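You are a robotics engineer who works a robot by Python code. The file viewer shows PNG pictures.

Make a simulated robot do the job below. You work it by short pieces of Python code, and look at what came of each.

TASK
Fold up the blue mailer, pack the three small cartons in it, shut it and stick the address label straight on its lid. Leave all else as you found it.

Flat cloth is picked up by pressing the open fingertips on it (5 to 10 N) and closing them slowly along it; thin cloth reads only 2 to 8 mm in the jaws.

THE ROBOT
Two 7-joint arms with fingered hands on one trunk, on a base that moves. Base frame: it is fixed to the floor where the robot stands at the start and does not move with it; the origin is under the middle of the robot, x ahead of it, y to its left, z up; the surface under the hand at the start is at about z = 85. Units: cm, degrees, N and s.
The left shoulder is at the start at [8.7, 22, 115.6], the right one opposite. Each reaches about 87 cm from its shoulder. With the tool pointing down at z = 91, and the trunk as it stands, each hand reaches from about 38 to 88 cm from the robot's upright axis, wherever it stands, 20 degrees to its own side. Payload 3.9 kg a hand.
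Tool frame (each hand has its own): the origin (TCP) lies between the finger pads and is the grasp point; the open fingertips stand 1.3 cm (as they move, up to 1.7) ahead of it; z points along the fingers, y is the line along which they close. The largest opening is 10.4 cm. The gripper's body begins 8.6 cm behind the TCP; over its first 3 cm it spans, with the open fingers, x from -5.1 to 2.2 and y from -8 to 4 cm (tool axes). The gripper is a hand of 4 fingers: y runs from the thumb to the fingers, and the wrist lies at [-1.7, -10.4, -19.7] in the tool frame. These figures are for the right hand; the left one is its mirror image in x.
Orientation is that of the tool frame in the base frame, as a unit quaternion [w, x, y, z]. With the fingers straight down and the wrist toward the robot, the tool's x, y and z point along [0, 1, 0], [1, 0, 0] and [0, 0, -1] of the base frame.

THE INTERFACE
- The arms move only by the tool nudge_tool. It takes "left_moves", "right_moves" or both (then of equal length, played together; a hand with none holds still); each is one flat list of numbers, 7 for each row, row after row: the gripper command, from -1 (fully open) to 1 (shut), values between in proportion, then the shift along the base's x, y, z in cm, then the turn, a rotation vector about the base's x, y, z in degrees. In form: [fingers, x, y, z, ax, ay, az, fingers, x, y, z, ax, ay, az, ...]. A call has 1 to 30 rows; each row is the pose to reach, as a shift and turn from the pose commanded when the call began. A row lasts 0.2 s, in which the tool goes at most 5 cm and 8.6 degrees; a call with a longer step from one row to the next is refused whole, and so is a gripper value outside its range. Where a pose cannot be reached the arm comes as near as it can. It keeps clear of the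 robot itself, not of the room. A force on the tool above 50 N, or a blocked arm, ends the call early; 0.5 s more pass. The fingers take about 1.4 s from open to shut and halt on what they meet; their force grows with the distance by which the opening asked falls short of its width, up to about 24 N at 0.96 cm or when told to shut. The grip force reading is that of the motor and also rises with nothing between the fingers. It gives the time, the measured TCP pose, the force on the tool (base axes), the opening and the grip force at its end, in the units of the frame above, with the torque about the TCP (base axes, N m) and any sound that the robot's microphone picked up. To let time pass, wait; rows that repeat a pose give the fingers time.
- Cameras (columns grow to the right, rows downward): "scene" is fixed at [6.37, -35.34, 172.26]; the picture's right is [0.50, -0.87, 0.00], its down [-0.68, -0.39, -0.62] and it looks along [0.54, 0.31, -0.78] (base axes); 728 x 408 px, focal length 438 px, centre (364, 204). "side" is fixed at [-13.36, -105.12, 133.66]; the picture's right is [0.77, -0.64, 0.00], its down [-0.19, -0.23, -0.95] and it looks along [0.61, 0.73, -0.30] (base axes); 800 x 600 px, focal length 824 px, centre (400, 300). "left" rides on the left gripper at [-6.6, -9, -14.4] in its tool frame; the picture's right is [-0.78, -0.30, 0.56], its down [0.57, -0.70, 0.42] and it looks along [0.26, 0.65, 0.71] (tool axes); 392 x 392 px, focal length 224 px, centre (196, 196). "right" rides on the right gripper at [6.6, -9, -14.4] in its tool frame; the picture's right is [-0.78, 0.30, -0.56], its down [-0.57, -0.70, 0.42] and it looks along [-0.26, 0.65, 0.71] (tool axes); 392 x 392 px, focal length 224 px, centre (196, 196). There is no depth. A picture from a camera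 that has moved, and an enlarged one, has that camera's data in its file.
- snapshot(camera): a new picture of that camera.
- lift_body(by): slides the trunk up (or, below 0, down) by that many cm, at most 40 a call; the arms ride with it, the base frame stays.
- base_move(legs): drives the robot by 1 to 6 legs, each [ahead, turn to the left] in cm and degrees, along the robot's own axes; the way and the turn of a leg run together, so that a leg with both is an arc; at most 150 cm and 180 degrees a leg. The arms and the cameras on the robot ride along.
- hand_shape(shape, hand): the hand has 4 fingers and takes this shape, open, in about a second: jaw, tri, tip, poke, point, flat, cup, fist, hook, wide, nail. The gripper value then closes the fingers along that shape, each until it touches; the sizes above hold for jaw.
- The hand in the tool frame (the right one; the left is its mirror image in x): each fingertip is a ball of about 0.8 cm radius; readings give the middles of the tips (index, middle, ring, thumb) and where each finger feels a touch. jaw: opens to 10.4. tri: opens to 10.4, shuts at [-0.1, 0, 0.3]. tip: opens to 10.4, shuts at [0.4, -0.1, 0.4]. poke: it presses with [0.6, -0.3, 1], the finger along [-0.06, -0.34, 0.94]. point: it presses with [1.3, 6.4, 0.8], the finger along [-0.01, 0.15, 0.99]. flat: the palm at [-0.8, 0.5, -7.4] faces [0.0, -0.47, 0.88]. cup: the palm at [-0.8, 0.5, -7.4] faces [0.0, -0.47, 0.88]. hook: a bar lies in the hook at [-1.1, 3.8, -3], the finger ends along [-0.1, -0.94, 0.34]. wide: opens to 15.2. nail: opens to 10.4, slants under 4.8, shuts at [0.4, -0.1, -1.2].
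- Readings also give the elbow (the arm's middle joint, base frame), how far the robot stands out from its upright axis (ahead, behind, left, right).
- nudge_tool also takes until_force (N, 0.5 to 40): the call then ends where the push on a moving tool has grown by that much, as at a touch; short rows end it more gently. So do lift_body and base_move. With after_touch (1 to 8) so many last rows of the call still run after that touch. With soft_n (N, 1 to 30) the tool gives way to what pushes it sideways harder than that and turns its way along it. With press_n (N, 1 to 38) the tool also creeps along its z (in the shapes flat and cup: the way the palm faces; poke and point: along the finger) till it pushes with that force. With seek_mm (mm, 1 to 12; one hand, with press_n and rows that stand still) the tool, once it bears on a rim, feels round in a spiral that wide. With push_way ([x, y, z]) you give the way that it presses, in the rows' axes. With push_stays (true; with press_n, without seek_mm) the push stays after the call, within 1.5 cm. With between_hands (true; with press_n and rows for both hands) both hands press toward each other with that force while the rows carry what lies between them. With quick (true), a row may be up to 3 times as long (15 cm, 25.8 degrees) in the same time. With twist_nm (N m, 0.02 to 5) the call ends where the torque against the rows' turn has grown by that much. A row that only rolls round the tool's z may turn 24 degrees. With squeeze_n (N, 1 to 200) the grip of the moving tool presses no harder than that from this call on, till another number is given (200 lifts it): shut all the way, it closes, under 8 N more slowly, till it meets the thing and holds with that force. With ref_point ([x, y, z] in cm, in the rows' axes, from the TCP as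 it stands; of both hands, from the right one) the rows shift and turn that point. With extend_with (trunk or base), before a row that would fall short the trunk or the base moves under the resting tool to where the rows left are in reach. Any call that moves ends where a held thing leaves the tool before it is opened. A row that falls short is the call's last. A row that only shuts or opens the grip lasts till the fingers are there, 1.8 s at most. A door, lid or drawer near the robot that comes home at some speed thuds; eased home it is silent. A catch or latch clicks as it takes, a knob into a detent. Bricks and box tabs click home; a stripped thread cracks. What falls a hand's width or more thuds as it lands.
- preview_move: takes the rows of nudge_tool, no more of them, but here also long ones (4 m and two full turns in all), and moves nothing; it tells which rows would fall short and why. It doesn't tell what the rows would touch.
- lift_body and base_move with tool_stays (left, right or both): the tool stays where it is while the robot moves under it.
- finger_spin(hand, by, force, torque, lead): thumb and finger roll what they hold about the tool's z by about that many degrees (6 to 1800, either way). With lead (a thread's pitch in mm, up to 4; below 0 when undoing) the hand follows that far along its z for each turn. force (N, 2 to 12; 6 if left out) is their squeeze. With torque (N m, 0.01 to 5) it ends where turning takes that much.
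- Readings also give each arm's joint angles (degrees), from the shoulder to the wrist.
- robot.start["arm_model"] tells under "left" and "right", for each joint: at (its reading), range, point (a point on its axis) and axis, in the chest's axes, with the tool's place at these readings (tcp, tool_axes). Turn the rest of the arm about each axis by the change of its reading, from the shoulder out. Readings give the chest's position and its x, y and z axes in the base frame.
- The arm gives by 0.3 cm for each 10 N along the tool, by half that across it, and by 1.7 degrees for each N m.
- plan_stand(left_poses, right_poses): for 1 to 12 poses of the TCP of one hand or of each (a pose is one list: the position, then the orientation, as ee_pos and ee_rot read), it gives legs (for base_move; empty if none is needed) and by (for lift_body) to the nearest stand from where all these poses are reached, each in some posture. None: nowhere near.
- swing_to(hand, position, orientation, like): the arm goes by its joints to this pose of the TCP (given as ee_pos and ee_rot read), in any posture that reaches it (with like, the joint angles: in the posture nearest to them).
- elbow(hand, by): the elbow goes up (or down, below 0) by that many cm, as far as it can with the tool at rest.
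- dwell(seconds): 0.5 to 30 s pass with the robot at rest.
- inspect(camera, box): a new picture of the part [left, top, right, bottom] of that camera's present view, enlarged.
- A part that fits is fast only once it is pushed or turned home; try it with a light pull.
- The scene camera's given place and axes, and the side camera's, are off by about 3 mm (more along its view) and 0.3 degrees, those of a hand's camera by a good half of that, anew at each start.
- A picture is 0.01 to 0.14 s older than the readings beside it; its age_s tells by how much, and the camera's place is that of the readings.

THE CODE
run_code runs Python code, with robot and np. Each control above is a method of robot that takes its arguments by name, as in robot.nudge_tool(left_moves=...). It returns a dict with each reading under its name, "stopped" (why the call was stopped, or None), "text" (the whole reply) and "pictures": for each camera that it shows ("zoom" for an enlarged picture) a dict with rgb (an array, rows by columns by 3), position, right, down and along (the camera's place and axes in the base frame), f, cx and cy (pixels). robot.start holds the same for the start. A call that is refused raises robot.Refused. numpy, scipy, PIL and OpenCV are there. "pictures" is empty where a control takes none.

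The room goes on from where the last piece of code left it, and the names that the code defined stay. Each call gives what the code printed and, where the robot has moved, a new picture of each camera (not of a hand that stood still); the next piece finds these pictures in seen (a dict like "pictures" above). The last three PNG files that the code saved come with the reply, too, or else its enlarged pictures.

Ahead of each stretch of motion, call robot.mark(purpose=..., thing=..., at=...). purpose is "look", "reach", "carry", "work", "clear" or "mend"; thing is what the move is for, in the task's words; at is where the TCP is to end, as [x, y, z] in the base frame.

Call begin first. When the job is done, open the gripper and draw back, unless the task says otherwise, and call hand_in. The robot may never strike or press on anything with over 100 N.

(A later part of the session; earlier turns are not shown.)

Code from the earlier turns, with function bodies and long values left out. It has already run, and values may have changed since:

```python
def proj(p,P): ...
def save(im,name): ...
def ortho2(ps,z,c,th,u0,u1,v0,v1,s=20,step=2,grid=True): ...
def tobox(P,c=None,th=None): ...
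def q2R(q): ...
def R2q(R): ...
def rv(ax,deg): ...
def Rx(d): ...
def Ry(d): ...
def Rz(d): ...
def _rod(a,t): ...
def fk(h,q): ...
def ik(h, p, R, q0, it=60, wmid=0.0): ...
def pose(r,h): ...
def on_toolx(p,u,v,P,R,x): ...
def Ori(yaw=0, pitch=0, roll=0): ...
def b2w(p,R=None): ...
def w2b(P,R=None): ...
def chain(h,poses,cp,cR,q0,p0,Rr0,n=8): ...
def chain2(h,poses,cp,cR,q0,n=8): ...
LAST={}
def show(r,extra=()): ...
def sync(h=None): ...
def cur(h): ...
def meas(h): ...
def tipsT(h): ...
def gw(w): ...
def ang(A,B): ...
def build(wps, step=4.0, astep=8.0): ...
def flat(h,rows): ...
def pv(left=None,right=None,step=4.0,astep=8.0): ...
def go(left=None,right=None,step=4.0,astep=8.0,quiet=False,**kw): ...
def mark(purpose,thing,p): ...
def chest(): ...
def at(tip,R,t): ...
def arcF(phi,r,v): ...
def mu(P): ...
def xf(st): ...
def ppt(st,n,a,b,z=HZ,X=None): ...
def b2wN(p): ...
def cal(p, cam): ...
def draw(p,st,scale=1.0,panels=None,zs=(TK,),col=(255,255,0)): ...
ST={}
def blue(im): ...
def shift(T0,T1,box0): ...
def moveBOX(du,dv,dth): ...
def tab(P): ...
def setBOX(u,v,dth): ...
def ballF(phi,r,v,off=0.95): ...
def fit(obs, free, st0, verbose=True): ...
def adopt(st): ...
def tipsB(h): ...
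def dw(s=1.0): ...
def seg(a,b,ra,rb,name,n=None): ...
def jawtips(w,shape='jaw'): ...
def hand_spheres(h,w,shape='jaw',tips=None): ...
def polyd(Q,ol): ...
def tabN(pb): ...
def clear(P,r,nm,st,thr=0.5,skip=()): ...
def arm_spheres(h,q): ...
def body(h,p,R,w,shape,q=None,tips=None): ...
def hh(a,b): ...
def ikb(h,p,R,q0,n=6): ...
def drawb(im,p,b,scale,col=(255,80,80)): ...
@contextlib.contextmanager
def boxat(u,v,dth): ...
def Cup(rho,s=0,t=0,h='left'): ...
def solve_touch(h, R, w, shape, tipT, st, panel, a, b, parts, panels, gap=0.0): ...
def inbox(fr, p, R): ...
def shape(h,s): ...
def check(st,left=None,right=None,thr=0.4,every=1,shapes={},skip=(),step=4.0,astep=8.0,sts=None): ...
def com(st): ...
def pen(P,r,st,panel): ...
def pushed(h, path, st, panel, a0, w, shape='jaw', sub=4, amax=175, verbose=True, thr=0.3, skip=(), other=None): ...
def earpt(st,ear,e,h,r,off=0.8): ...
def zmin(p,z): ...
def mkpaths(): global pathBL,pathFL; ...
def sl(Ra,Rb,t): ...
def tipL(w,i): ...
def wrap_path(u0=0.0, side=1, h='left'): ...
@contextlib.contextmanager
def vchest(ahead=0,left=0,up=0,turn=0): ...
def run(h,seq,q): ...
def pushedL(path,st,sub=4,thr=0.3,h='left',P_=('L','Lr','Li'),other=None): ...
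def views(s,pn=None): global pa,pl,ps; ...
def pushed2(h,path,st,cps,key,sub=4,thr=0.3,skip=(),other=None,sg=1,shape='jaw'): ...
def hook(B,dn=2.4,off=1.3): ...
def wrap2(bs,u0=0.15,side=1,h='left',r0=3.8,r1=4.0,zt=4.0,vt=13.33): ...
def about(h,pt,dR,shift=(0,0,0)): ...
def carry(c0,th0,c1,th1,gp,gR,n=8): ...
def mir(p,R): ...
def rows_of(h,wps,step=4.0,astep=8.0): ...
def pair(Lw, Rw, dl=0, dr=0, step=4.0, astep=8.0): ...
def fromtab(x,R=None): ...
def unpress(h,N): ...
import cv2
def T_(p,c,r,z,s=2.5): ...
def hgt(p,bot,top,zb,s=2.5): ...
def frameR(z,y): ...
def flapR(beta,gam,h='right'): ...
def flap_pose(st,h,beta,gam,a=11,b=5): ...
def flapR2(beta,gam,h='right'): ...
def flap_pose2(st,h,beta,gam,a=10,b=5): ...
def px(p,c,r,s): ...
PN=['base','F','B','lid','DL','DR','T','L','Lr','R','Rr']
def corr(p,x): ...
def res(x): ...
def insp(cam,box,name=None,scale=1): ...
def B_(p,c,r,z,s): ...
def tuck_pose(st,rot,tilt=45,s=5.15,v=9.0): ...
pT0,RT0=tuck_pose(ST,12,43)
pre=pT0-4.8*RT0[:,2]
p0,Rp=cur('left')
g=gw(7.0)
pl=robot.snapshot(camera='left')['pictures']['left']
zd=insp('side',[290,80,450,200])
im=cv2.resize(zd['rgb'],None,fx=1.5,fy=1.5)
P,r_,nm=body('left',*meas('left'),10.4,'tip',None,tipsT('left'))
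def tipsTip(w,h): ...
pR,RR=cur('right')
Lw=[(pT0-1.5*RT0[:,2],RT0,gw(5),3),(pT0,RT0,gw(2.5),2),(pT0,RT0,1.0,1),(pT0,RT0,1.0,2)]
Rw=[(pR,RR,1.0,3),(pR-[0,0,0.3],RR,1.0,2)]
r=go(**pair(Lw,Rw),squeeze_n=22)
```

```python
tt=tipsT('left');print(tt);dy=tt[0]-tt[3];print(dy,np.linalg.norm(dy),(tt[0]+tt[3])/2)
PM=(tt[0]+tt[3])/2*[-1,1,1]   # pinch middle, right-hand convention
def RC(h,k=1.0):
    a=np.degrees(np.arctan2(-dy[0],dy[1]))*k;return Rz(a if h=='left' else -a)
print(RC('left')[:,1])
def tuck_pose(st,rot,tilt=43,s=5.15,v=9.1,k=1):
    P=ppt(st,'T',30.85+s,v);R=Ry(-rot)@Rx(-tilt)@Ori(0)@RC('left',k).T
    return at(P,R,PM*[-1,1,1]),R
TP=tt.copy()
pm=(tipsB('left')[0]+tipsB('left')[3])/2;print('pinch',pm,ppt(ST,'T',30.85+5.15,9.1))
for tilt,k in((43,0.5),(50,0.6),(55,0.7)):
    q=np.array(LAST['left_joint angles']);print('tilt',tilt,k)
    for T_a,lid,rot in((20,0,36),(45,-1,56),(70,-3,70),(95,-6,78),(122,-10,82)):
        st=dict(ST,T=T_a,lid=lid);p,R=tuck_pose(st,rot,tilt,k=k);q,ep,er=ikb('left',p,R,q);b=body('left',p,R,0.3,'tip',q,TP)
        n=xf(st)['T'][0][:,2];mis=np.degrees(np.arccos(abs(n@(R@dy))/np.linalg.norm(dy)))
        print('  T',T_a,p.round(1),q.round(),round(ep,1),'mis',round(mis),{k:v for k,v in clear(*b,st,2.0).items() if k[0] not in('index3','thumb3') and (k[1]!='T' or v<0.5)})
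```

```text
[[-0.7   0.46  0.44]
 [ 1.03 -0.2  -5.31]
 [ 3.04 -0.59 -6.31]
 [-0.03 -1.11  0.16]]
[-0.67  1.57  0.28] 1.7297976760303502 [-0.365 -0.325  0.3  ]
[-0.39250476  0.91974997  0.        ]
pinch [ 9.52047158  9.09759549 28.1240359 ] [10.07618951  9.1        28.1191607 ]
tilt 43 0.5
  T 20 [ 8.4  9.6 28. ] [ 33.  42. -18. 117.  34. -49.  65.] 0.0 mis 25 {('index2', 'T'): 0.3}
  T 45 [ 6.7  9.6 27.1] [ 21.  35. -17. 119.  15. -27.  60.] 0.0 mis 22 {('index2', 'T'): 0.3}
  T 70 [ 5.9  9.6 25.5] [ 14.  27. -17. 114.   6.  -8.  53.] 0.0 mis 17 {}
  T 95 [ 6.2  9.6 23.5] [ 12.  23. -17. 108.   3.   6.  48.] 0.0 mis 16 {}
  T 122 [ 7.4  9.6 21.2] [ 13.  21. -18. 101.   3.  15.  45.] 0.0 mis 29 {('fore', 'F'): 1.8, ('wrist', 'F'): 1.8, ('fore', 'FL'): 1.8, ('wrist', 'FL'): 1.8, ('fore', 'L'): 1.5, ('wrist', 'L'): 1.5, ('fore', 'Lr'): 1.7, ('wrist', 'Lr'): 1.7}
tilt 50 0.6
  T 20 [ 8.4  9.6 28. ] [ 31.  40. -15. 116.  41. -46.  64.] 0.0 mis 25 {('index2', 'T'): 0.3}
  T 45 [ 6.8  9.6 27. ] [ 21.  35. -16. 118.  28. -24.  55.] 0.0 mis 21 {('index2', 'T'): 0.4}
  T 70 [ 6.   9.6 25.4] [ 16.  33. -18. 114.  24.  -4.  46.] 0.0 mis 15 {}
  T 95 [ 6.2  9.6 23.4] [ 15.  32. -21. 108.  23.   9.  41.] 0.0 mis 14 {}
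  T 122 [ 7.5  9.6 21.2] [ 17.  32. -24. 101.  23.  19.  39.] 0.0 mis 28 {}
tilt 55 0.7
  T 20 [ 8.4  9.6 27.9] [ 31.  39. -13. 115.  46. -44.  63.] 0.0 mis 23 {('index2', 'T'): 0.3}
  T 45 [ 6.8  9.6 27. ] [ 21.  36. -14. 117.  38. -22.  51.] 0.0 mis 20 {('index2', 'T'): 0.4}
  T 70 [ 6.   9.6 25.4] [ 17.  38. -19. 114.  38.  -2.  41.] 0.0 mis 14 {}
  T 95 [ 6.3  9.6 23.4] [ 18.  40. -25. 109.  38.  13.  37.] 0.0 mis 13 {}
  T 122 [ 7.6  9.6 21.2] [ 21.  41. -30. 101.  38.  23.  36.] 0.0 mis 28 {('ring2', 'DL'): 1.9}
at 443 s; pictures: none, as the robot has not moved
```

```python
def tk(T_a,lid,rot,tilt,k): return tuck_pose(dict(ST,T=T_a,lid=lid),rot,tilt,k=k)
Lw=[(*tk(*a),1.0,n) for a,n in(((10,0,25,44,0.2),2),((22,0,38,45,0.4),2),((34,0,48,46,0.5),2),((46,-1,57,47,0.55),2),((58,-2,64,48,0.55),2),((72,-3,71,48,0.55),2))]
mark('work','lid tuck of the blue mailer',tk(122,-10,84,48,0.55)[0])
r=go(left=Lw,until_force=22)
```

```text
t 445.7 stopped: None
left p [ 5.62  9.54 25.71] F [-0.1 -0.   4.7] w 0.0 g 21.9 q [ 15  30 -17 115  20  -5  46]
    tips [[5.69, 8.78, 26.24], [2.59, 14.52, 26.33], [3.14, 16.15, 25.33], [5.38, 9.24, 24.95]]
right p [ -1.56 -12.35   3.18] F [ 0.8 -0.1  3.3] w 0.77 g 22.7 q [ 40  40 -28  98  84 -85 -46]
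    tips [[-2.39, -11.17, 2.82], [-0.51, -11.07, 2.93], [1.52, -11.03, 2.95], [-1.54, -13.07, 3.17]]
  > left_touch : [[-0.65, -0.03, 0.37], None, None, [0.01, -0.3, 0.31]]
  > right_touch : [[0.83, 0.77, 0.4], [-1.15, 0.63, 0.21], [-2.95, 0.72, 0.12], [-0.06, -0.23, 0.11]]
  > left joints allow a turn about the tool's z of : [300.0, -50.0]
at 446 s; pictures: scene, left, side
```

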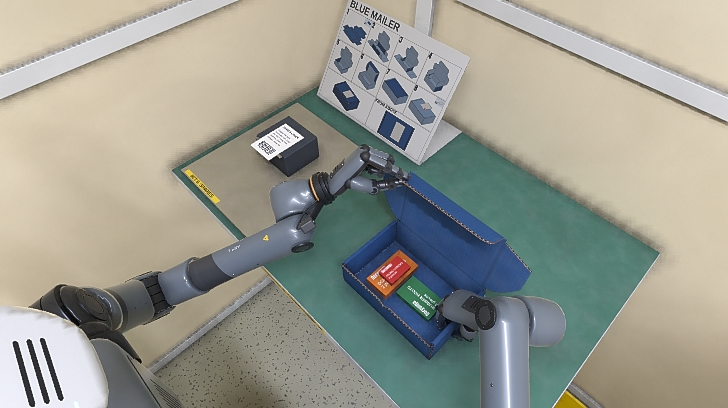

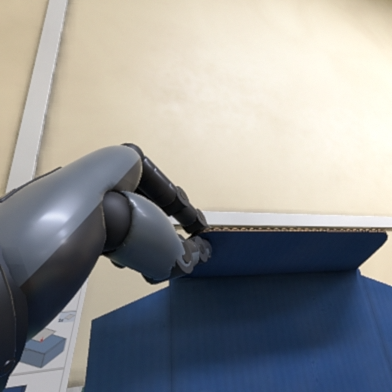

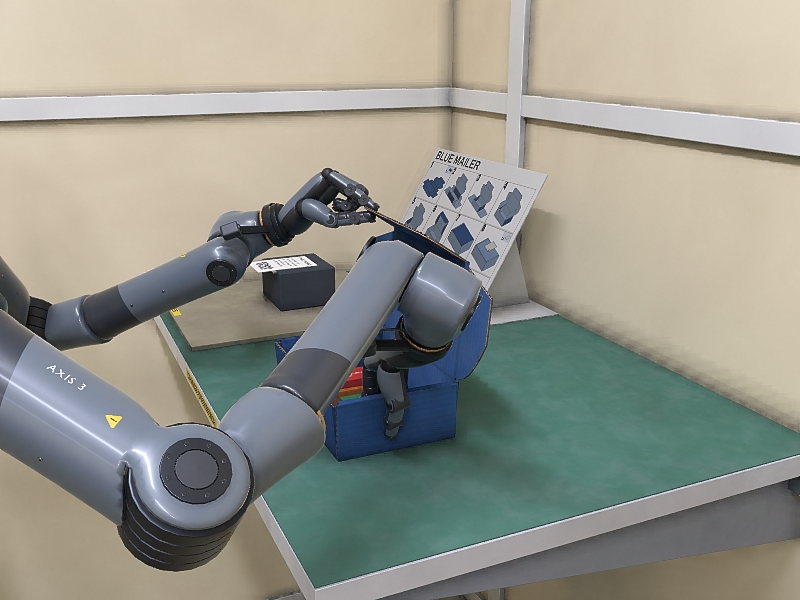

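```python
Lw=[(*tk(*a),1.0,n) for a,n in(((85,-4,76,48,0.55),2),((98,-6,80,48,0.55),2),((112,-8,83,49,0.55),2),((127,-11,86,50,0.55),3))]
check(dict(ST,T=127,lid=-11),left=Lw[-1:],thr=1.5,skip=('T',))
r=go(left=Lw,until_force=15)
pl=robot.snapshot(camera='left')['pictures']['left'];save(draw(pl,dict(ST,T=127,lid=-11),3,PN),'a.png')
```

```text
end q {'left': [19, 32, -25, 96, 20, 26, 39]}
t 448.4 stopped: None
left p [ 7.49  9.49 21.17] F [-1.8 -1.2  3.6] w 0.0 g 22.1 q [ 18  31 -24  97  19  26  39]
    tips [[7.23, 8.78, 21.42], [4.6, 14.58, 20.91], [5.46, 16.17, 20.09], [7.55, 9.35, 20.22]]
right p [ -1.54 -12.35   3.18] F [0.6 0.8 4.9] w 0.74 g 21.8 q [ 40  40 -28  98  84 -85 -46]
    tips [[-2.37, -11.17, 2.82], [-0.49, -11.06, 2.93], [1.54, -11.03, 2.95], [-1.52, -13.07, 3.17]]
  > left_touch : [[-0.44, -0.19, 0.37], None, None, [-0.02, -0.43, 0.15]]
  > right_touch : [[0.87, 0.84, 0.36], [-1.07, 0.74, 0.24], [-3.0, 0.7, 0.22], [0.07, -0.16, 0.08]]
  > left joints allow a turn about the tool's z of : [270.0, -50.0]
at 448 s; pictures: scene, left, side, a.png
```

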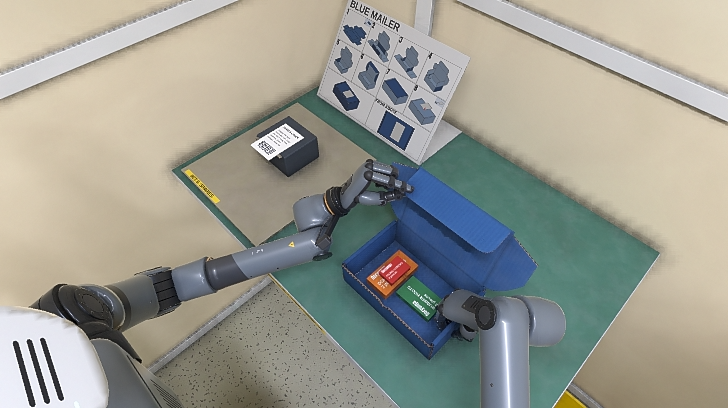

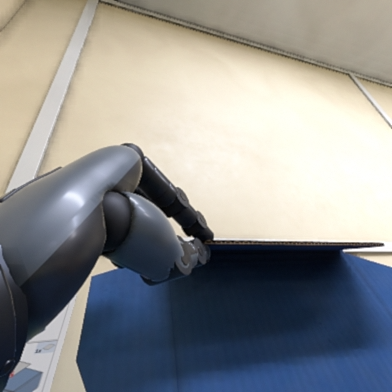

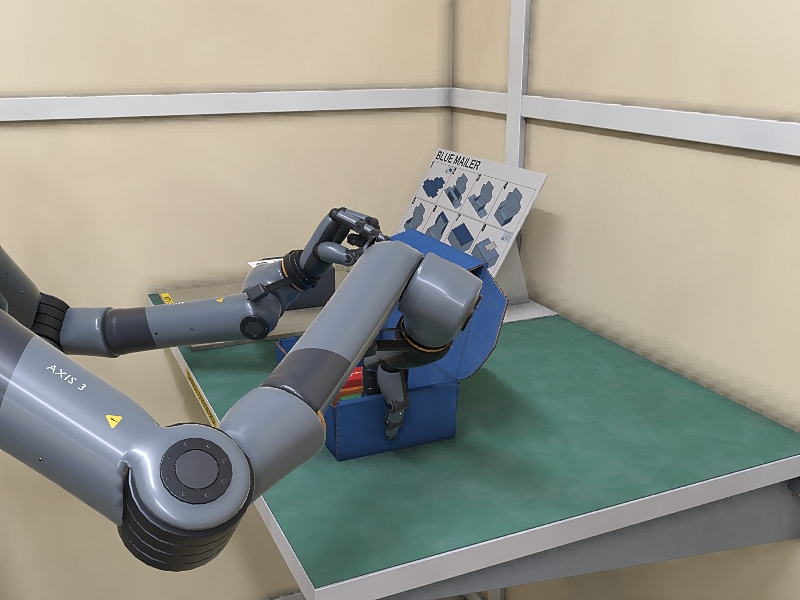

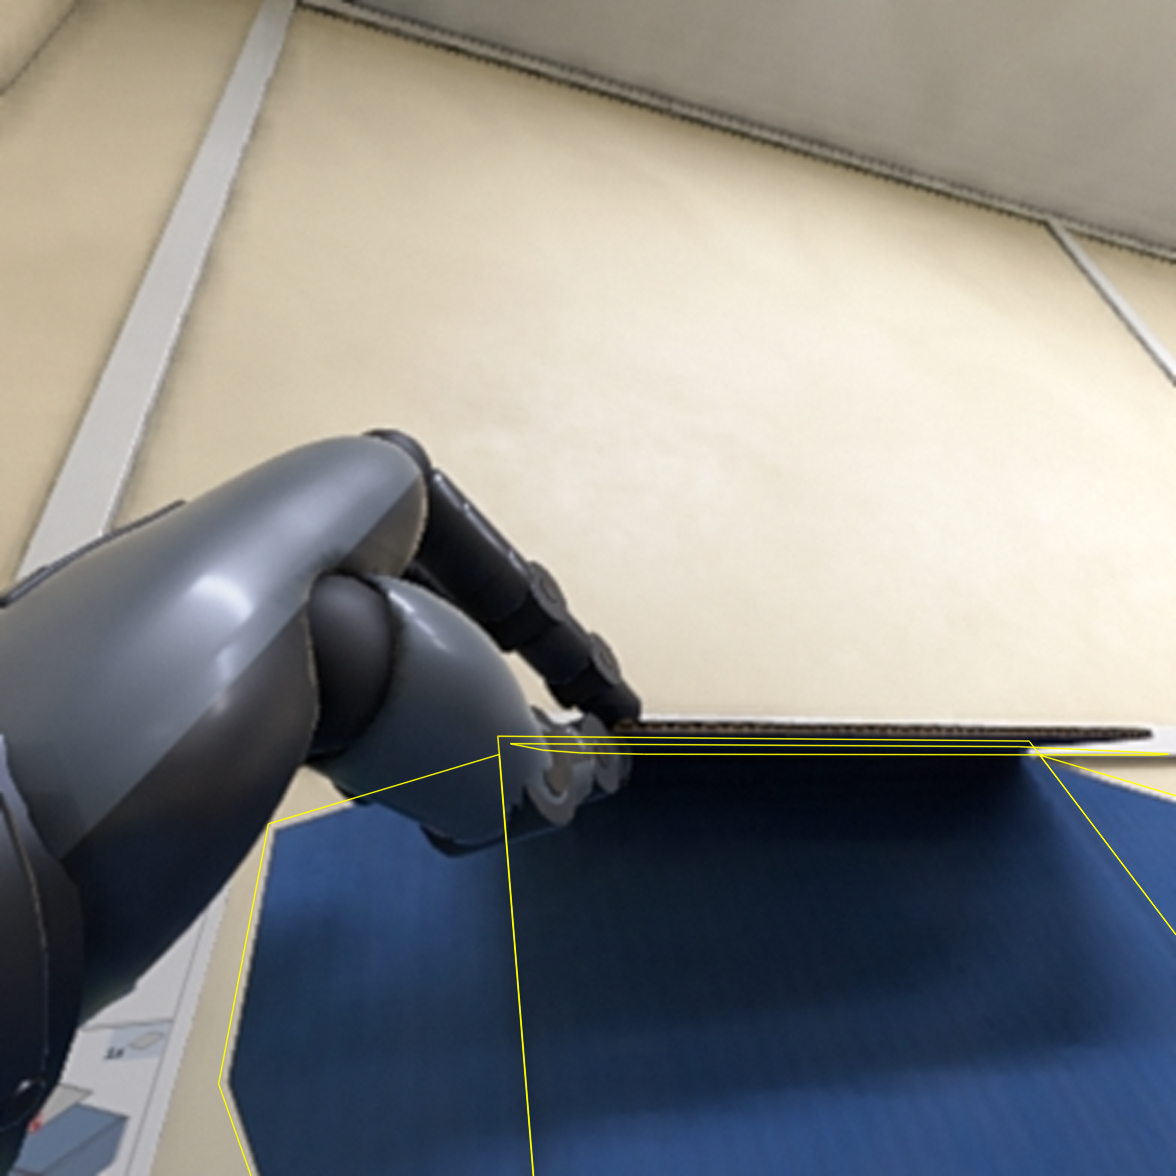

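```python
print(tipsT('left'))
def flap_pose(st,h,beta,gam,a=11,b=4.9,k=0.6):
    sg=-1 if h=='right' else 1
    P=ppt(st,'DR' if h=='right' else 'DL',15.35+a,sg*(11.3+b));R=flapR(beta,gam,h)@RC(h,k).T
    return at(P,R,PM*[-sg,1,1]),R
TPh={'left':TP,'right':TP*[-1,1,1]}
for gam,k in((15,0.6),(15,1.0),(5,1.0)):
  print('gam',gam,k)
  q={h:np.array(LAST[h+'_joint angles']) for h in('left','right')}
  for ph,be,th in((0,12,0),(45,52,0),(93,62,0),(93,62,22),(90,62,44)):
    st=dict(ST,DL=ph,DR=ph,lid=th,T=60);bs={}
    for h in q:
        p,R=flap_pose(st,h,be,gam+th*0.2,k=k);q[h],ep,er=ikb(h,p,R,q[h]);bs[h]=body(h,p,R,0.3,'tip',q[h],TPh[h])
        print(ph,th,h,p.round(1),q[h].round(),round(ep,1),{k_:v for k_,v in clear(*bs[h],st,1.2).items() if k_[0] not in('index3','thumb3')})
    print('   ',hh(bs['left'],bs['right']))
```

```text
[[-0.7   0.08  0.37]
 [ 1.13 -0.14 -5.75]
 [ 2.98 -0.5  -6.39]
 [ 0.21 -0.92  0.18]]
gam 15 0.6
0 0 left [ 9.4 16.6 18.2] [ 26.  53. -16. 106.  73. -40.  80.] 0.0 {('index2', 'DL'): 0.3}
0 0 right [  9.4 -16.6  18.2] [ 25.  42. -11. 107.  64. -48.  80.] 0.0 {('index2', 'DR'): 0.3}
    (30.8, 'thumb3', 'thumb3')
45 0 left [ 5.6 15.2 18.4] [ 14.  18. -18. 122. -10. -66. 123.] 0.0 {('thumb2', 'DL'): 1.1, ('index2', 'DL'): 0.5}
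45 0 right [  5.6 -15.2  18.4] [ 14.  12. -19. 121. -15. -66. 120.] 0.0 {('thumb2', 'DR'): 1.1, ('index2', 'DR'): 0.5}
    (17.2, 'fore', 'fore')
93 0 left [ 4.1 11.4 18.5] [ 14.   5. -25. 119. -32. -73. 129.] 0.0 {('thumb2', 'DL'): 0.3, ('index2', 'DL'): 1.0}
93 0 right [  4.1 -11.4  18.5] [ 15.   3. -27. 117. -35. -73. 130.] 0.0 {('thumb2', 'DR'): 0.3, ('index2', 'DR'): 1.0}
    (2.8, 'fore', 'fore')
93 22 left [ 0.2 11.4 16.2] [  7.   4. -28. 124. -35. -76. 125.] 0.0 {('thumb2', 'DL'): 0.0, ('index2', 'DL'): 1.0}
93 22 right [  0.2 -11.4  16.2] [  9.   3. -31. 122. -37. -77. 127.] 0.0 {('thumb2', 'DR'): 0.0, ('index2', 'DR'): 1.0}
    (2.2, 'fore', 'fore')
90 44 left [-2.6 11.7 12.5] [  0.   4. -31. 127. -37. -76. 124.] 0.0 {('thumb2', 'DL'): 0.0, ('index2', 'DL'): 1.0}
90 44 right [ -2.6 -11.7  12.5] [  2.   3. -34. 125. -40. -77. 126.] 0.0 {('thumb2', 'DR'): 0.0, ('index2', 'DR'): 1.0}
    (2.3, 'fore', 'fore')
gam 15 1.0
0 0 left [ 9.3 16.6 18.1] [ 26.  43.  -8. 105.  66. -56.  86.] 0.0 {('index2', 'DL'): 0.3}
0 0 right [  9.3 -16.6  18.1] [ 27.  45. -13. 107.  65. -52.  91.] 0.0 {('index2', 'DR'): 0.3}
    (30.7, 'thumb3', 'thumb3')
45 0 left [ 5.6 15.1 18.4] [ 16.  16. -17. 122.  -6. -73. 127.] 0.0 {('thumb2', 'DL'): 1.1, ('index2', 'DL'): 0.5}
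45 0 right [  5.6 -15.1  18.4] [ 17.  15. -20. 121.  -9. -74. 129.] 0.0 {('thumb2', 'DR'): 1.1, ('index2', 'DR'): 0.5}
    (16.9, 'fore', 'fore')
93 0 left [ 4.1 11.4 18.5] [ 16.   3. -24. 119. -28. -79. 133.] 0.0 {('thumb2', 'DL'): 0.3, ('index2', 'DL'): 1.0}
93 0 right [  4.1 -11.4  18.5] [ 18.   2. -26. 117. -30. -80. 135.] 0.0 {('thumb2', 'DR'): 0.3, ('index2', 'DR'): 1.0}
    (2.3, 'fore', 'fore')
93 22 left [ 0.1 11.4 16.2] [ 10.   1. -27. 124. -32. -82. 128.] 0.0 {('thumb2', 'DL'): -0.1, ('index2', 'DL'): 1.0}
93 22 right [  0.1 -11.4  16.2] [ 11.  -0. -29. 122. -34. -83. 131.] 0.0 {('thumb2', 'DR'): -0.1, ('index2', 'DR'): 1.0}
    (1.5, 'fore', 'fore')
90 44 left [-2.7 11.7 12.5] [  3.   1. -30. 127. -34. -83. 127.] 0.0 {('thumb2', 'DL'): 0.1, ('index2', 'DL'): 1.0}
90 44 right [ -2.7 -11.7  12.5] [  4.  -0. -32. 125. -37. -84. 129.] 0.0 {('thumb2', 'DR'): 0.1, ('index2', 'DR'): 1.0}
    (1.4, 'fore', 'fore')
gam 5 1.0
0 0 left [ 9.3 16.6 18.1] [ 24.  51. -14. 105.  79. -39.  86.] 0.0 {('index2', 'DL'): 0.3}
0 0 right [  9.3 -16.6  18.1] [ 24.  46. -13. 106.  72. -42.  89.] 0.0 {('index2', 'DR'): 0.3}
    (30.7, 'thumb3', 'thumb3')
45 0 left [ 5.6 15.1 18.3] [ 10.  10. -15. 122. -11. -59. 127.] 0.0 {('middle3', 'DL'): 1.2, ('index2', 'DL'): 0.5, ('thumb2', 'DL'): 1.1, ('middle2', 'DL'): 1.2}
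45 0 right [  5.6 -15.1  18.3] [ 10.   6. -17. 120. -15. -60. 127.] 0.0 {('middle3', 'DR'): 1.2, ('index2', 'DR'): 0.5, ('thumb2', 'DR'): 1.1, ('middle2', 'DR'): 1.2}
    (17.4, 'fore', 'fore')
93 0 left [ 4.1 11.3 18.4] [  9.  -1. -23. 118. -34. -64. 137.] 0.0 {('thumb2', 'DL'): 0.3, ('index2', 'DL'): 1.0}
93 0 right [  4.1 -11.3  18.4] [ 10.  -4. -25. 116. -38. -64. 138.] 0.0 {('thumb2', 'DR'): 0.3, ('index2', 'DR'): 1.0}
    (3.1, 'fore', 'fore')
93 22 left [ 0.2 11.4 16.1] [  2.   0. -27. 124. -36. -67. 135.] 0.0 {('thumb2', 'DL'): -0.0, ('index2', 'DL'): 1.0}
93 22 right [  0.2 -11.4  16.1] [  3.  -3. -30. 122. -40. -68. 136.] 0.0 {('thumb2', 'DR'): -0.0, ('index2', 'DR'): 1.0}
    (2.8, 'fore', 'fore')
90 44 left [-2.6 11.6 12.4] [ -5.   1. -30. 127. -38. -68. 134.] 0.0 {('thumb2', 'DL'): -0.0, ('index2', 'DL'): 1.0}
90 44 right [ -2.6 -11.6  12.4] [ -4.  -1. -33. 125. -42. -68. 136.] 0.0 {('thumb2', 'DR'): -0.0, ('index2', 'DR'): 1.0}
    (3.0, 'fore', 'fore')
at 448 s; pictures: none, as the robot has not moved
```

```python
for gl,gr,bl,br in((35,0,66,66),(0,35,66,66),(45,5,72,66),(50,5,80,62),(15,15,57,57)):
  print('gam',gl,gr,'beta',bl,br)
  q={h:np.array(LAST[h+'_joint angles']) for h in('left','right')}
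  for ph,f,th in((0,0.2,0),(45,0.8,0),(93,1,0),(90,1,44)):
    st=dict(ST,DL=ph,DR=ph,lid=th,T=60);bs={}
    for h,g_,b_ in(('left',gl,bl),('right',gr,br)):
        p,R=flap_pose(st,h,b_*f,g_,b=5.1,k=0.6);q[h],ep,er=ikb(h,p,R,q[h]);bs[h]=body(h,p,R,0.3,'tip',q[h],TPh[h])
        if ph>80 or ph==0: print('  ',ph,th,h,q[h].round(),round(ep,1),{k_:v for k_,v in clear(*bs[h],st,1.0).items() if k_[0] not in('index3','thumb3','index2','thumb2')})
    if ph>80: print('      ',hh(bs['left'],bs['right']))
```

```text
gam 35 0 beta 66 66
   0 0 left [ 31.  40.  -9. 106.  53. -69.  77.] 0.0 {}
   0 0 right [ 20.  43. -12. 106.  75. -32.  77.] 0.0 {}
   93 0 left [  31.   13.  -29.  115.  -19. -103.  126.] 0.0 {}
   93 0 right [  4.  -9. -24. 111. -55. -50. 143.] 0.0 {}
       (5.2, 'fore', 'fore')
   90 44 left [ 11.   7. -33. 124. -33. -96. 123.] 0.0 {('thumb1', 'T'): 0.7}
   90 44 right [-14.  -4. -31. 116. -67. -43. 155.] 0.0 {('ring3', 'FR'): 0.7, ('ring2', 'FR'): 0.7, ('ring3', 'R'): 0.3, ('ring2', 'R'): 0.3, ('ring3', 'Rr'): 0.2, ('ring2', 'Rr'): 0.2, ('ring3', 'Ri'): 0.6, ('ring2', 'Ri'): 0.6}
       (6.3, 'fore', 'wrist')
gam 0 35 beta 66 66
   0 0 left [ 30.  67. -32. 105. 102. -13.  71.] 0.0 {}
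   0 0 right [ 32.  43. -14. 107.  52. -66.  82.] 0.0 {}
   93 0 left [ 25.  42. -29. 127. 161.  77. -18.] 0.7 {}
   93 0 right [  33.   13.  -31.  114.  -19. -104.  129.] 0.0 {}
       (5.9, 'wrist', 'fore')
   90 44 left [  7.  38. -30. 135. 149.  72. -17.] 0.0 {('ring3', 'FL'): 0.7, ('ring2', 'FL'): 0.7, ('ring3', 'L'): 0.3, ('ring2', 'L'): 0.3, ('ring3', 'Lr'): 0.2, ('ring2', 'Lr'): 0.2, ('ring3', 'Li'): 0.6, ('ring2', 'Li'): 0.6}
   90 44 right [ 13.   6. -36. 122. -35. -97. 125.] 0.0 {('thumb1', 'T'): 0.7}
       (6.3, 'wrist', 'fore')
gam 45 5 beta 72 66
   0 0 left [ 35.  36. -10. 106.  44. -80.  75.] 0.0 {}
   0 0 right [ 21.  42. -11. 106.  70. -38.  79.] 0.0 {}
   93 0 left [  38.    7.  -27.  107.  -22. -112.  122.] 0.9 {}
   93 0 right [  8.  -5. -26. 113. -50. -59. 138.] 0.0 {}
       (3.5, 'fore', 'fore')
   90 44 left [  18.   -1.  -30.  117.  -38. -108.  116.] 0.0 {('thumb1', 'T'): -0.7}
   90 44 right [-10.  -1. -33. 119. -60. -51. 148.] 0.0 {('ring3', 'R'): 0.7, ('ring2', 'R'): 0.7, ('ring3', 'Rr'): 0.6, ('ring2', 'Rr'): 0.6, ('ring3', 'Ri'): 1.0, ('ring2', 'Ri'): 1.0}
       (4.0, 'fore', 'camera')
gam 50 5 beta 80 62
   0 0 left [ 38.  33. -10. 105.  38. -86.  74.] 0.0 {}
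   0 0 right [ 22.  43. -12. 106.  72. -37.  78.] 0.0 {}
   93 0 left [  40.  -11.  -15.   96.  -43. -112.  112.] 0.5 {}
   93 0 right [  7.  -5. -25. 115. -44. -56. 134.] 0.0 {}
       (1.4, 'fore', 'fore')
   90 44 left [  21.  -13.  -25.  109.  -50. -111.  113.] 0.0 {('thumb1', 'T'): -1.3}
   90 44 right [-12.  -1. -32. 121. -55. -47. 143.] 0.0 {('ring3', 'R'): 0.8, ('ring2', 'R'): 0.8, ('ring3', 'Rr'): 0.7, ('ring2', 'Rr'): 0.7}
       (2.8, 'fore', 'fore')
gam 15 15 beta 57 57
   0 0 left [ 27.  56. -18. 105.  76. -38.  79.] 0.0 {}
   0 0 right [ 25.  43. -11. 106.  66. -48.  79.] 0.0 {}
   93 0 left [ 14.  11. -25. 121. -24. -71. 127.] 0.0 {}
   93 0 right [ 14.   6. -26. 119. -28. -71. 126.] 0.0 {}
       (6.4, 'fore', 'fore')
   90 44 left [ -6.   8. -29. 128. -35. -60. 128.] 0.0 {}
   90 44 right [ -6.   5. -32. 126. -39. -61. 129.] 0.0 {}
       (7.1, 'fore', 'fore')
at 448 s; pictures: none, as the robot has not moved
```

```python
st1=dict(ST,T=62,lid=-3)
FP={h:flap_pose(st1,h,12,18,b=5.1) for h in('left','right')}
PRE_={h:(FP[h][0]-4.6*FP[h][1][:,2],FP[h][1]) for h in FP}
pa,Ra=tk(108,-7,82,49,0.55);pb,Rb=tk(92,-3,78,48,0.55)
pl_,Rl_=PRE_['left'];pr2,Rr2=PRE_['right']
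Lw=[(pa,Ra,gw(1.5),2),(pb,Rb,gw(5),3),(pb-4*Rb[:,2]+[0,0.5,0.5],Rb,gw(5),3),(np.array([3.5,20,22.5]),sl(Rb,Rl_,0.45),gw(5),5),(np.array([6.5,22,20.5]),sl(Rb,Rl_,0.85),gw(5),4),(pl_,Rl_,gw(5),3)]
pR,RR=cur('right');g=gw(3.2)
Rw=[(pR,RR,1.0,7),(pR+[0,0,0.3],RR,g,1),(pR+[0,0,0.4],RR,g,1),(pR+[0,0,4],RR,g,2),(np.array([-1.5,-12.8,10.2]),RR,g,2),(np.array([-0.5,-18,15]),sl(RR,Rr2,0.35),g,5),(np.array([4,-22.5,18.5]),sl(RR,Rr2,0.78),gw(5),6),(pr2,Rr2,gw(5),4)]
W=pair(Lw,Rw)
check(st1,**W,thr=0.7,skip=('base',));r=pv(**W)
```

```text
0.5 ('right', [-1.5, -12.4, 3.0], {('middle3', 'FR'): -0.4, ('index2', 'FR'): 0.4, ('middle2', 'FR'): 0.6, ('index3', 'FR'): -0.4, ('thumb3', 'FR'): 0.2, ('middle3', 'BR'): 0.3, ('ring3', 'BR'): -0.4, ('middle3', 'R'): -0.1, ('index2', 'R'): 0.7, ('ring3', 'R'): -0.1, ('index3', 'R'): -0.2, ('thumb3', 'R'): -0.1, ('middle3', 'Ri'): -0.8, ('index2', 'Ri'): -0.1, ('ring3', 'Ri'): -0.8, ('ring2', 'Ri'): 0.2, ('middle2', 'Ri'): 0.1, ('index3', 'Ri'): -0.8})
1.0 ('right', [-1.5, -12.4, 3.0], {('middle3', 'FR'): -0.4, ('index2', 'FR'): 0.4, ('middle2', 'FR'): 0.6, ('index3', 'FR'): -0.4, ('thumb3', 'FR'): 0.2, ('middle3', 'BR'): 0.3, ('ring3', 'BR'): -0.4, ('middle3', 'R'): -0.1, ('index2', 'R'): 0.7, ('ring3', 'R'): -0.1, ('index3', 'R'): -0.2, ('thumb3', 'R'): -0.1, ('middle3', 'Ri'): -0.8, ('index2', 'Ri'): -0.1, ('ring3', 'Ri'): -0.8, ('ring2', 'Ri'): 0.2, ('middle2', 'Ri'): 0.1, ('index3', 'Ri'): -0.8})
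1.5 ('right', [-1.5, -12.4, 3.0], {('middle3', 'FR'): -0.4, ('index2', 'FR'): 0.4, ('middle2', 'FR'): 0.6, ('index3', 'FR'): -0.4, ('thumb3', 'FR'): 0.2, ('middle3', 'BR'): 0.3, ('ring3', 'BR'): -0.4, ('middle3', 'R'): -0.1, ('index2', 'R'): 0.7, ('ring3', 'R'): -0.1, ('index3', 'R'): -0.2, ('thumb3', 'R'): -0.1, ('middle3', 'Ri'): -0.8, ('index2', 'Ri'): -0.1, ('ring3', 'Ri'): -0.8, ('ring2', 'Ri'): 0.2, ('middle2', 'Ri'): 0.1, ('index3', 'Ri'): -0.8})
2.0 ('right', [-1.5, -12.4, 3.0], {('middle3', 'FR'): -0.4, ('index2', 'FR'): 0.4, ('middle2', 'FR'): 0.6, ('index3', 'FR'): -0.4, ('thumb3', 'FR'): 0.2, ('middle3', 'BR'): 0.3, ('ring3', 'BR'): -0.4, ('middle3', 'R'): -0.1, ('index2', 'R'): 0.7, ('ring3', 'R'): -0.1, ('index3', 'R'): -0.2, ('thumb3', 'R'): -0.1, ('middle3', 'Ri'): -0.8, ('index2', 'Ri'): -0.1, ('ring3', 'Ri'): -0.8, ('ring2', 'Ri'): 0.2, ('middle2', 'Ri'): 0.1, ('index3', 'Ri'): -0.8})
2.5 ('right', [-1.5, -12.4, 3.0], {('middle3', 'FR'): -0.4, ('index2', 'FR'): 0.4, ('middle2', 'FR'): 0.6, ('index3', 'FR'): -0.4, ('thumb3', 'FR'): 0.2, ('middle3', 'BR'): 0.3, ('ring3', 'BR'): -0.4, ('middle3', 'R'): -0.1, ('index2', 'R'): 0.7, ('ring3', 'R'): -0.1, ('index3', 'R'): -0.2, ('thumb3', 'R'): -0.1, ('middle3', 'Ri'): -0.8, ('index2', 'Ri'): -0.1, ('ring3', 'Ri'): -0.8, ('ring2', 'Ri'): 0.2, ('middle2', 'Ri'): 0.1, ('index3', 'Ri'): -0.8})
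3.0 ('right', [-1.5, -12.4, 3.0], {('middle3', 'FR'): -0.4, ('index2', 'FR'): 0.4, ('middle2', 'FR'): 0.6, ('index3', 'FR'): -0.4, ('thumb3', 'FR'): 0.2, ('middle3', 'BR'): 0.3, ('ring3', 'BR'): -0.4, ('middle3', 'R'): -0.1, ('index2', 'R'): 0.7, ('ring3', 'R'): -0.1, ('index3', 'R'): -0.2, ('thumb3', 'R'): -0.1, ('middle3', 'Ri'): -0.8, ('index2', 'Ri'): -0.1, ('ring3', 'Ri'): -0.8, ('ring2', 'Ri'): 0.2, ('middle2', 'Ri'): 0.1, ('index3', 'Ri'): -0.8})
3.5 ('right', [-1.5, -12.4, 3.0], {('middle3', 'FR'): -0.4, ('index2', 'FR'): 0.4, ('middle2', 'FR'): 0.6, ('index3', 'FR'): -0.4, ('thumb3', 'FR'): 0.2, ('middle3', 'BR'): 0.3, ('ring3', 'BR'): -0.4, ('middle3', 'R'): -0.1, ('index2', 'R'): 0.7, ('ring3', 'R'): -0.1, ('index3', 'R'): -0.2, ('thumb3', 'R'): -0.1, ('middle3', 'Ri'): -0.8, ('index2', 'Ri'): -0.1, ('ring3', 'Ri'): -0.8, ('ring2', 'Ri'): 0.2, ('middle2', 'Ri'): 0.1, ('index3', 'Ri'): -0.8})
4.0 ('right', [-1.5, -12.4, 3.0], {('middle3', 'FR'): -0.4, ('index2', 'FR'): 0.4, ('middle2', 'FR'): 0.6, ('index3', 'FR'): -0.4, ('thumb3', 'FR'): 0.2, ('middle3', 'BR'): 0.3, ('ring3', 'BR'): -0.4, ('middle3', 'R'): -0.1, ('index2', 'R'): 0.7, ('ring3', 'R'): -0.1, ('index3', 'R'): -0.2, ('thumb3', 'R'): -0.1, ('middle3', 'Ri'): -0.8, ('index2', 'Ri'): -0.1, ('ring3', 'Ri'): -0.8, ('ring2', 'Ri'): 0.2, ('middle2', 'Ri'): 0.1, ('index3', 'Ri'): -0.8})
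4.5 ('right', [-1.5, -12.4, 3.0], {('middle3', 'FR'): -0.4, ('index2', 'FR'): 0.4, ('middle2', 'FR'): 0.6, ('index3', 'FR'): -0.4, ('thumb3', 'FR'): 0.2, ('middle3', 'BR'): 0.3, ('ring3', 'BR'): -0.4, ('middle3', 'R'): -0.1, ('index2', 'R'): 0.7, ('ring3', 'R'): -0.1, ('index3', 'R'): -0.2, ('thumb3', 'R'): -0.1, ('middle3', 'Ri'): -0.8, ('index2', 'Ri'): -0.1, ('ring3', 'Ri'): -0.8, ('ring2', 'Ri'): 0.2, ('middle2', 'Ri'): 0.1, ('index3', 'Ri'): -0.8})
5.0 ('right', [-1.5, -12.4, 3.0], {('middle3', 'FR'): -0.4, ('index2', 'FR'): 0.4, ('middle2', 'FR'): 0.6, ('index3', 'FR'): -0.4, ('thumb3', 'FR'): 0.2, ('middle3', 'BR'): 0.3, ('ring3', 'BR'): -0.4, ('middle3', 'R'): -0.1, ('index2', 'R'): 0.7, ('ring3', 'R'): -0.1, ('index3', 'R'): -0.2, ('thumb3', 'R'): -0.1, ('middle3', 'Ri'): -0.8, ('index2', 'Ri'): -0.1, ('ring3', 'Ri'): -0.8, ('ring2', 'Ri'): 0.2, ('middle2', 'Ri'): 0.1, ('index3', 'Ri'): -0.8})
5.5 ('right', [-1.5, -12.4, 3.0], {('middle3', 'FR'): -0.4, ('index2', 'FR'): 0.4, ('middle2', 'FR'): 0.6, ('index3', 'FR'): -0.4, ('thumb3', 'FR'): 0.2, ('middle3', 'BR'): 0.3, ('ring3', 'BR'): -0.4, ('middle3', 'R'): -0.1, ('index2', 'R'): 0.7, ('ring3', 'R'): -0.1, ('index3', 'R'): -0.2, ('thumb3', 'R'): -0.1, ('middle3', 'Ri'): -0.8, ('index2', 'Ri'): -0.1, ('ring3', 'Ri'): -0.8, ('ring2', 'Ri'): 0.2, ('middle2', 'Ri'): 0.1, ('index3', 'Ri'): -0.8})
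6.0 ('right', [-1.5, -12.4, 3.0], {('middle3', 'FR'): -0.4, ('index2', 'FR'): 0.4, ('middle2', 'FR'): 0.6, ('index3', 'FR'): -0.4, ('thumb3', 'FR'): 0.2, ('middle3', 'BR'): 0.3, ('ring3', 'BR'): -0.4, ('middle3', 'R'): -0.1, ('index2', 'R'): 0.7, ('ring3', 'R'): -0.1, ('index3', 'R'): -0.2, ('thumb3', 'R'): -0.1, ('middle3', 'Ri'): -0.8, ('index2', 'Ri'): -0.1, ('ring3', 'Ri'): -0.8, ('ring2', 'Ri'): 0.2, ('middle2', 'Ri'): 0.1, ('index3', 'Ri'): -0.8})
6.5 ('right', [-1.5, -12.4, 3.0], {('middle3', 'FR'): -0.4, ('index2', 'FR'): 0.4, ('middle2', 'FR'): 0.6, ('index3', 'FR'): -0.4, ('thumb3', 'FR'): 0.2, ('middle3', 'BR'): 0.3, ('ring3', 'BR'): -0.4, ('middle3', 'R'): -0.1, ('index2', 'R'): 0.7, ('ring3', 'R'): -0.1, ('index3', 'R'): -0.2, ('thumb3', 'R'): -0.1, ('middle3', 'Ri'): -0.8, ('index2', 'Ri'): -0.1, ('ring3', 'Ri'): -0.8, ('ring2', 'Ri'): 0.2, ('middle2', 'Ri'): 0.1, ('index3', 'Ri'): -0.8})
7.0 ('right', [-1.5, -12.4, 3.0], {('middle3', 'FR'): -0.4, ('index2', 'FR'): 0.4, ('middle2', 'FR'): 0.6, ('index3', 'FR'): -0.4, ('thumb3', 'FR'): 0.2, ('middle3', 'BR'): 0.3, ('ring3', 'BR'): -0.4, ('middle3', 'R'): -0.1, ('index2', 'R'): 0.7, ('ring3', 'R'): -0.1, ('index3', 'R'): -0.2, ('thumb3', 'R'): -0.1, ('middle3', 'Ri'): -0.8, ('index2', 'Ri'): -0.1, ('ring3', 'Ri'): -0.8, ('ring2', 'Ri'): 0.2, ('middle2', 'Ri'): 0.1, ('index3', 'Ri'): -0.8})
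7.5 ('right', [-1.5, -12.4, 3.1], {('middle3', 'FR'): 0.4, ('index3', 'FR'): 0.3, ('ring3', 'BR'): 0.4, ('middle3', 'R'): 0.7, ('ring3', 'R'): 0.7, ('index3', 'R'): 0.6, ('middle3', 'Ri'): -0.1, ('ring3', 'Ri'): -0.1, ('index3', 'Ri'): -0.1})
8.0 ('right', [-1.5, -12.4, 3.3], {('index3', 'Ri'): 0.6})
8.5 ('right', [-1.5, -12.4, 3.3], {('index3', 'Ri'): 0.6})
9.0 ('right', [-1.5, -12.4, 3.4], {('index3', 'Ri'): 0.6})
9.5 ('right', [-1.5, -12.4, 4.3], {('index3', 'Ri'): 0.7})
10.0 ('right', [-1.5, -12.4, 5.2], {('index3', 'Ri'): 0.7})
10.5 ('right', [-1.5, -12.4, 6.1], {('index3', 'Ri'): 0.7})
11.5 ('right', [-1.5, -12.5, 7.8], {('middle3', 'Ri'): 0.7, ('index3', 'Ri'): 0.6})
12.0 ('right', [-1.5, -12.6, 8.6], {('middle3', 'Ri'): 0.7, ('index3', 'Ri'): 0.7})
end q {'left': [29, 68, -21, 105, 88, -35, 75], 'right': [28, 63, -19, 106, 80, -38, 80]}
30 rows: every row is in reach
at 448 s; pictures: scene, side
```

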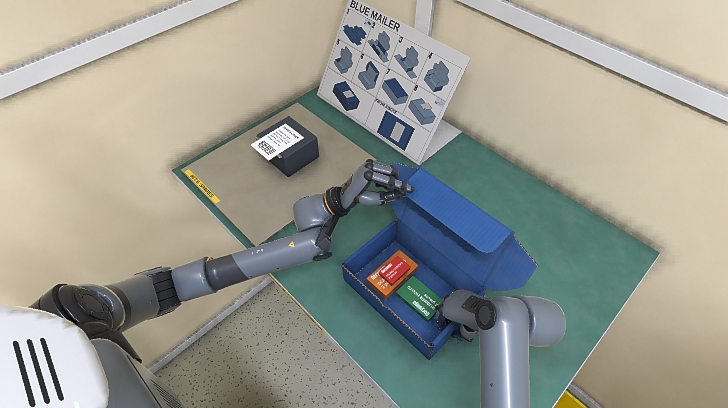

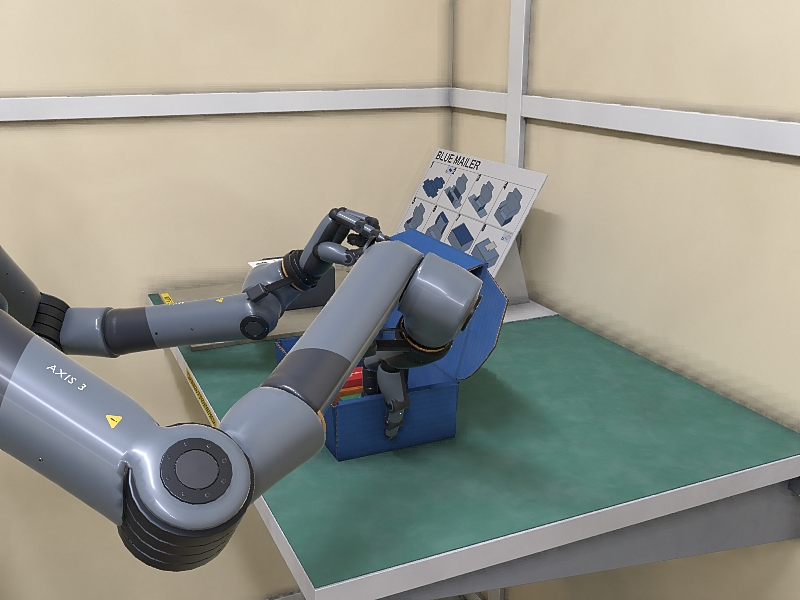

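```python
g=gw(3.5)
Rw=[(pR,RR,1.0,7),(pR+[0,0.1,0.3],RR,g,1),(pR+[0,0.2,0.4],RR,g,1),(pR+[0,0.2,4],RR,g,2),(np.array([-1.5,-12.6,10.2]),RR,g,2),(np.array([-0.5,-18,15]),sl(RR,Rr2,0.35),g,5),(np.array([4,-22.5,18.5]),sl(RR,Rr2,0.78),gw(5),6),(pr2,Rr2,gw(5),4)]
W=pair(Lw,Rw)
mark('reach','lid flaps of the blue mailer',FP['right'][0])
r=go(**W)
if not r['stopped']:
    r=shape('right','tip')
```

```text
t 455.5 stopped: None
left p [ 8.92 21.23 19.65] F [-0.1 -0.1 -0.5] w 5.07 g 0.1 q [ 28  69 -21 105  88 -35  76]
    tips [[12.29, 21.46, 19.72], [7.31, 25.62, 20.11], [6.29, 26.87, 18.75], [5.84, 19.96, 20.4]]
right p [  8.63 -20.99  19.77] F [-0.8  0.6  0.4] w 4.85 g 0.1 q [ 23  46  -5 107  70 -53  76]
    tips [[12.02, -21.22, 19.86], [11.48, -21.76, 17.87], [10.71, -22.72, 16.0], [5.57, -19.78, 20.42]]
  > left joints allow a turn about the tool's z of : [120.0, -120.0]
  > right joints allow a turn about the tool's z of : [130.0, -130.0]
at 457 s; pictures: scene, right, left, side
```

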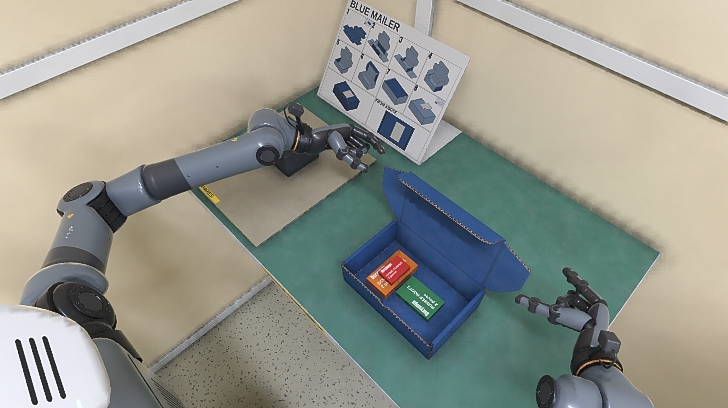

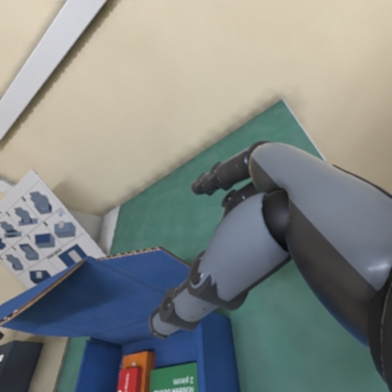

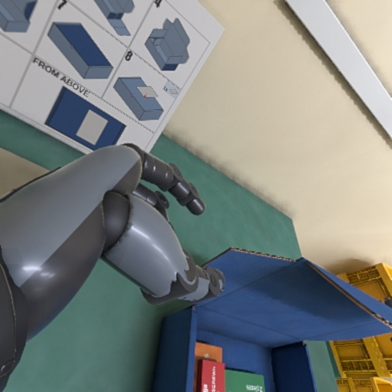

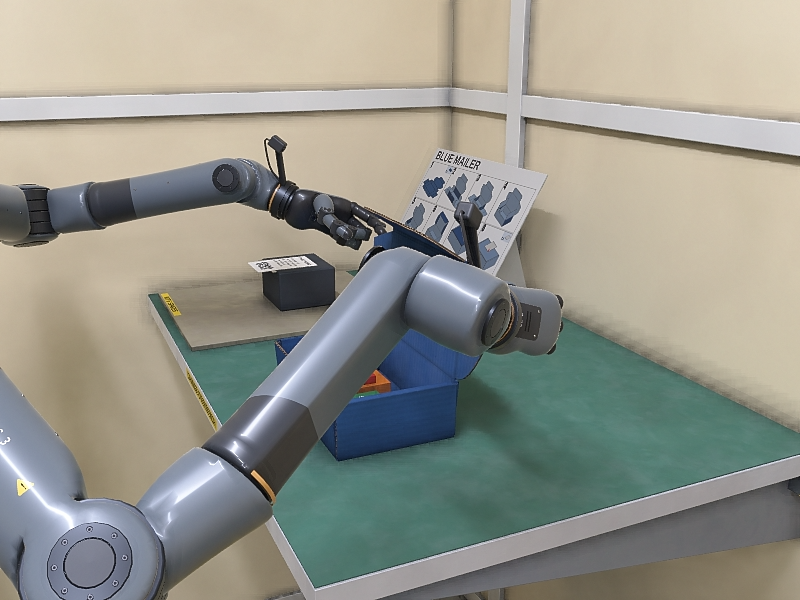

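```python
st1=dict(ST,T=70,lid=0)
zs=insp('scene',[330,150,540,365]);save(draw(zs,st1,2.6,PN)[:, 400:1500],'a.png')
pl=robot.snapshot(camera='left')['pictures']['left'];pr=robot.snapshot(camera='right')['pictures']['right']
save(draw(pl,st1,3,PN),'b.png');save(draw(pr,st1,3,PN),'c.png')
```

```text
at 461 s; pictures: a.png, b.png, c.png
```

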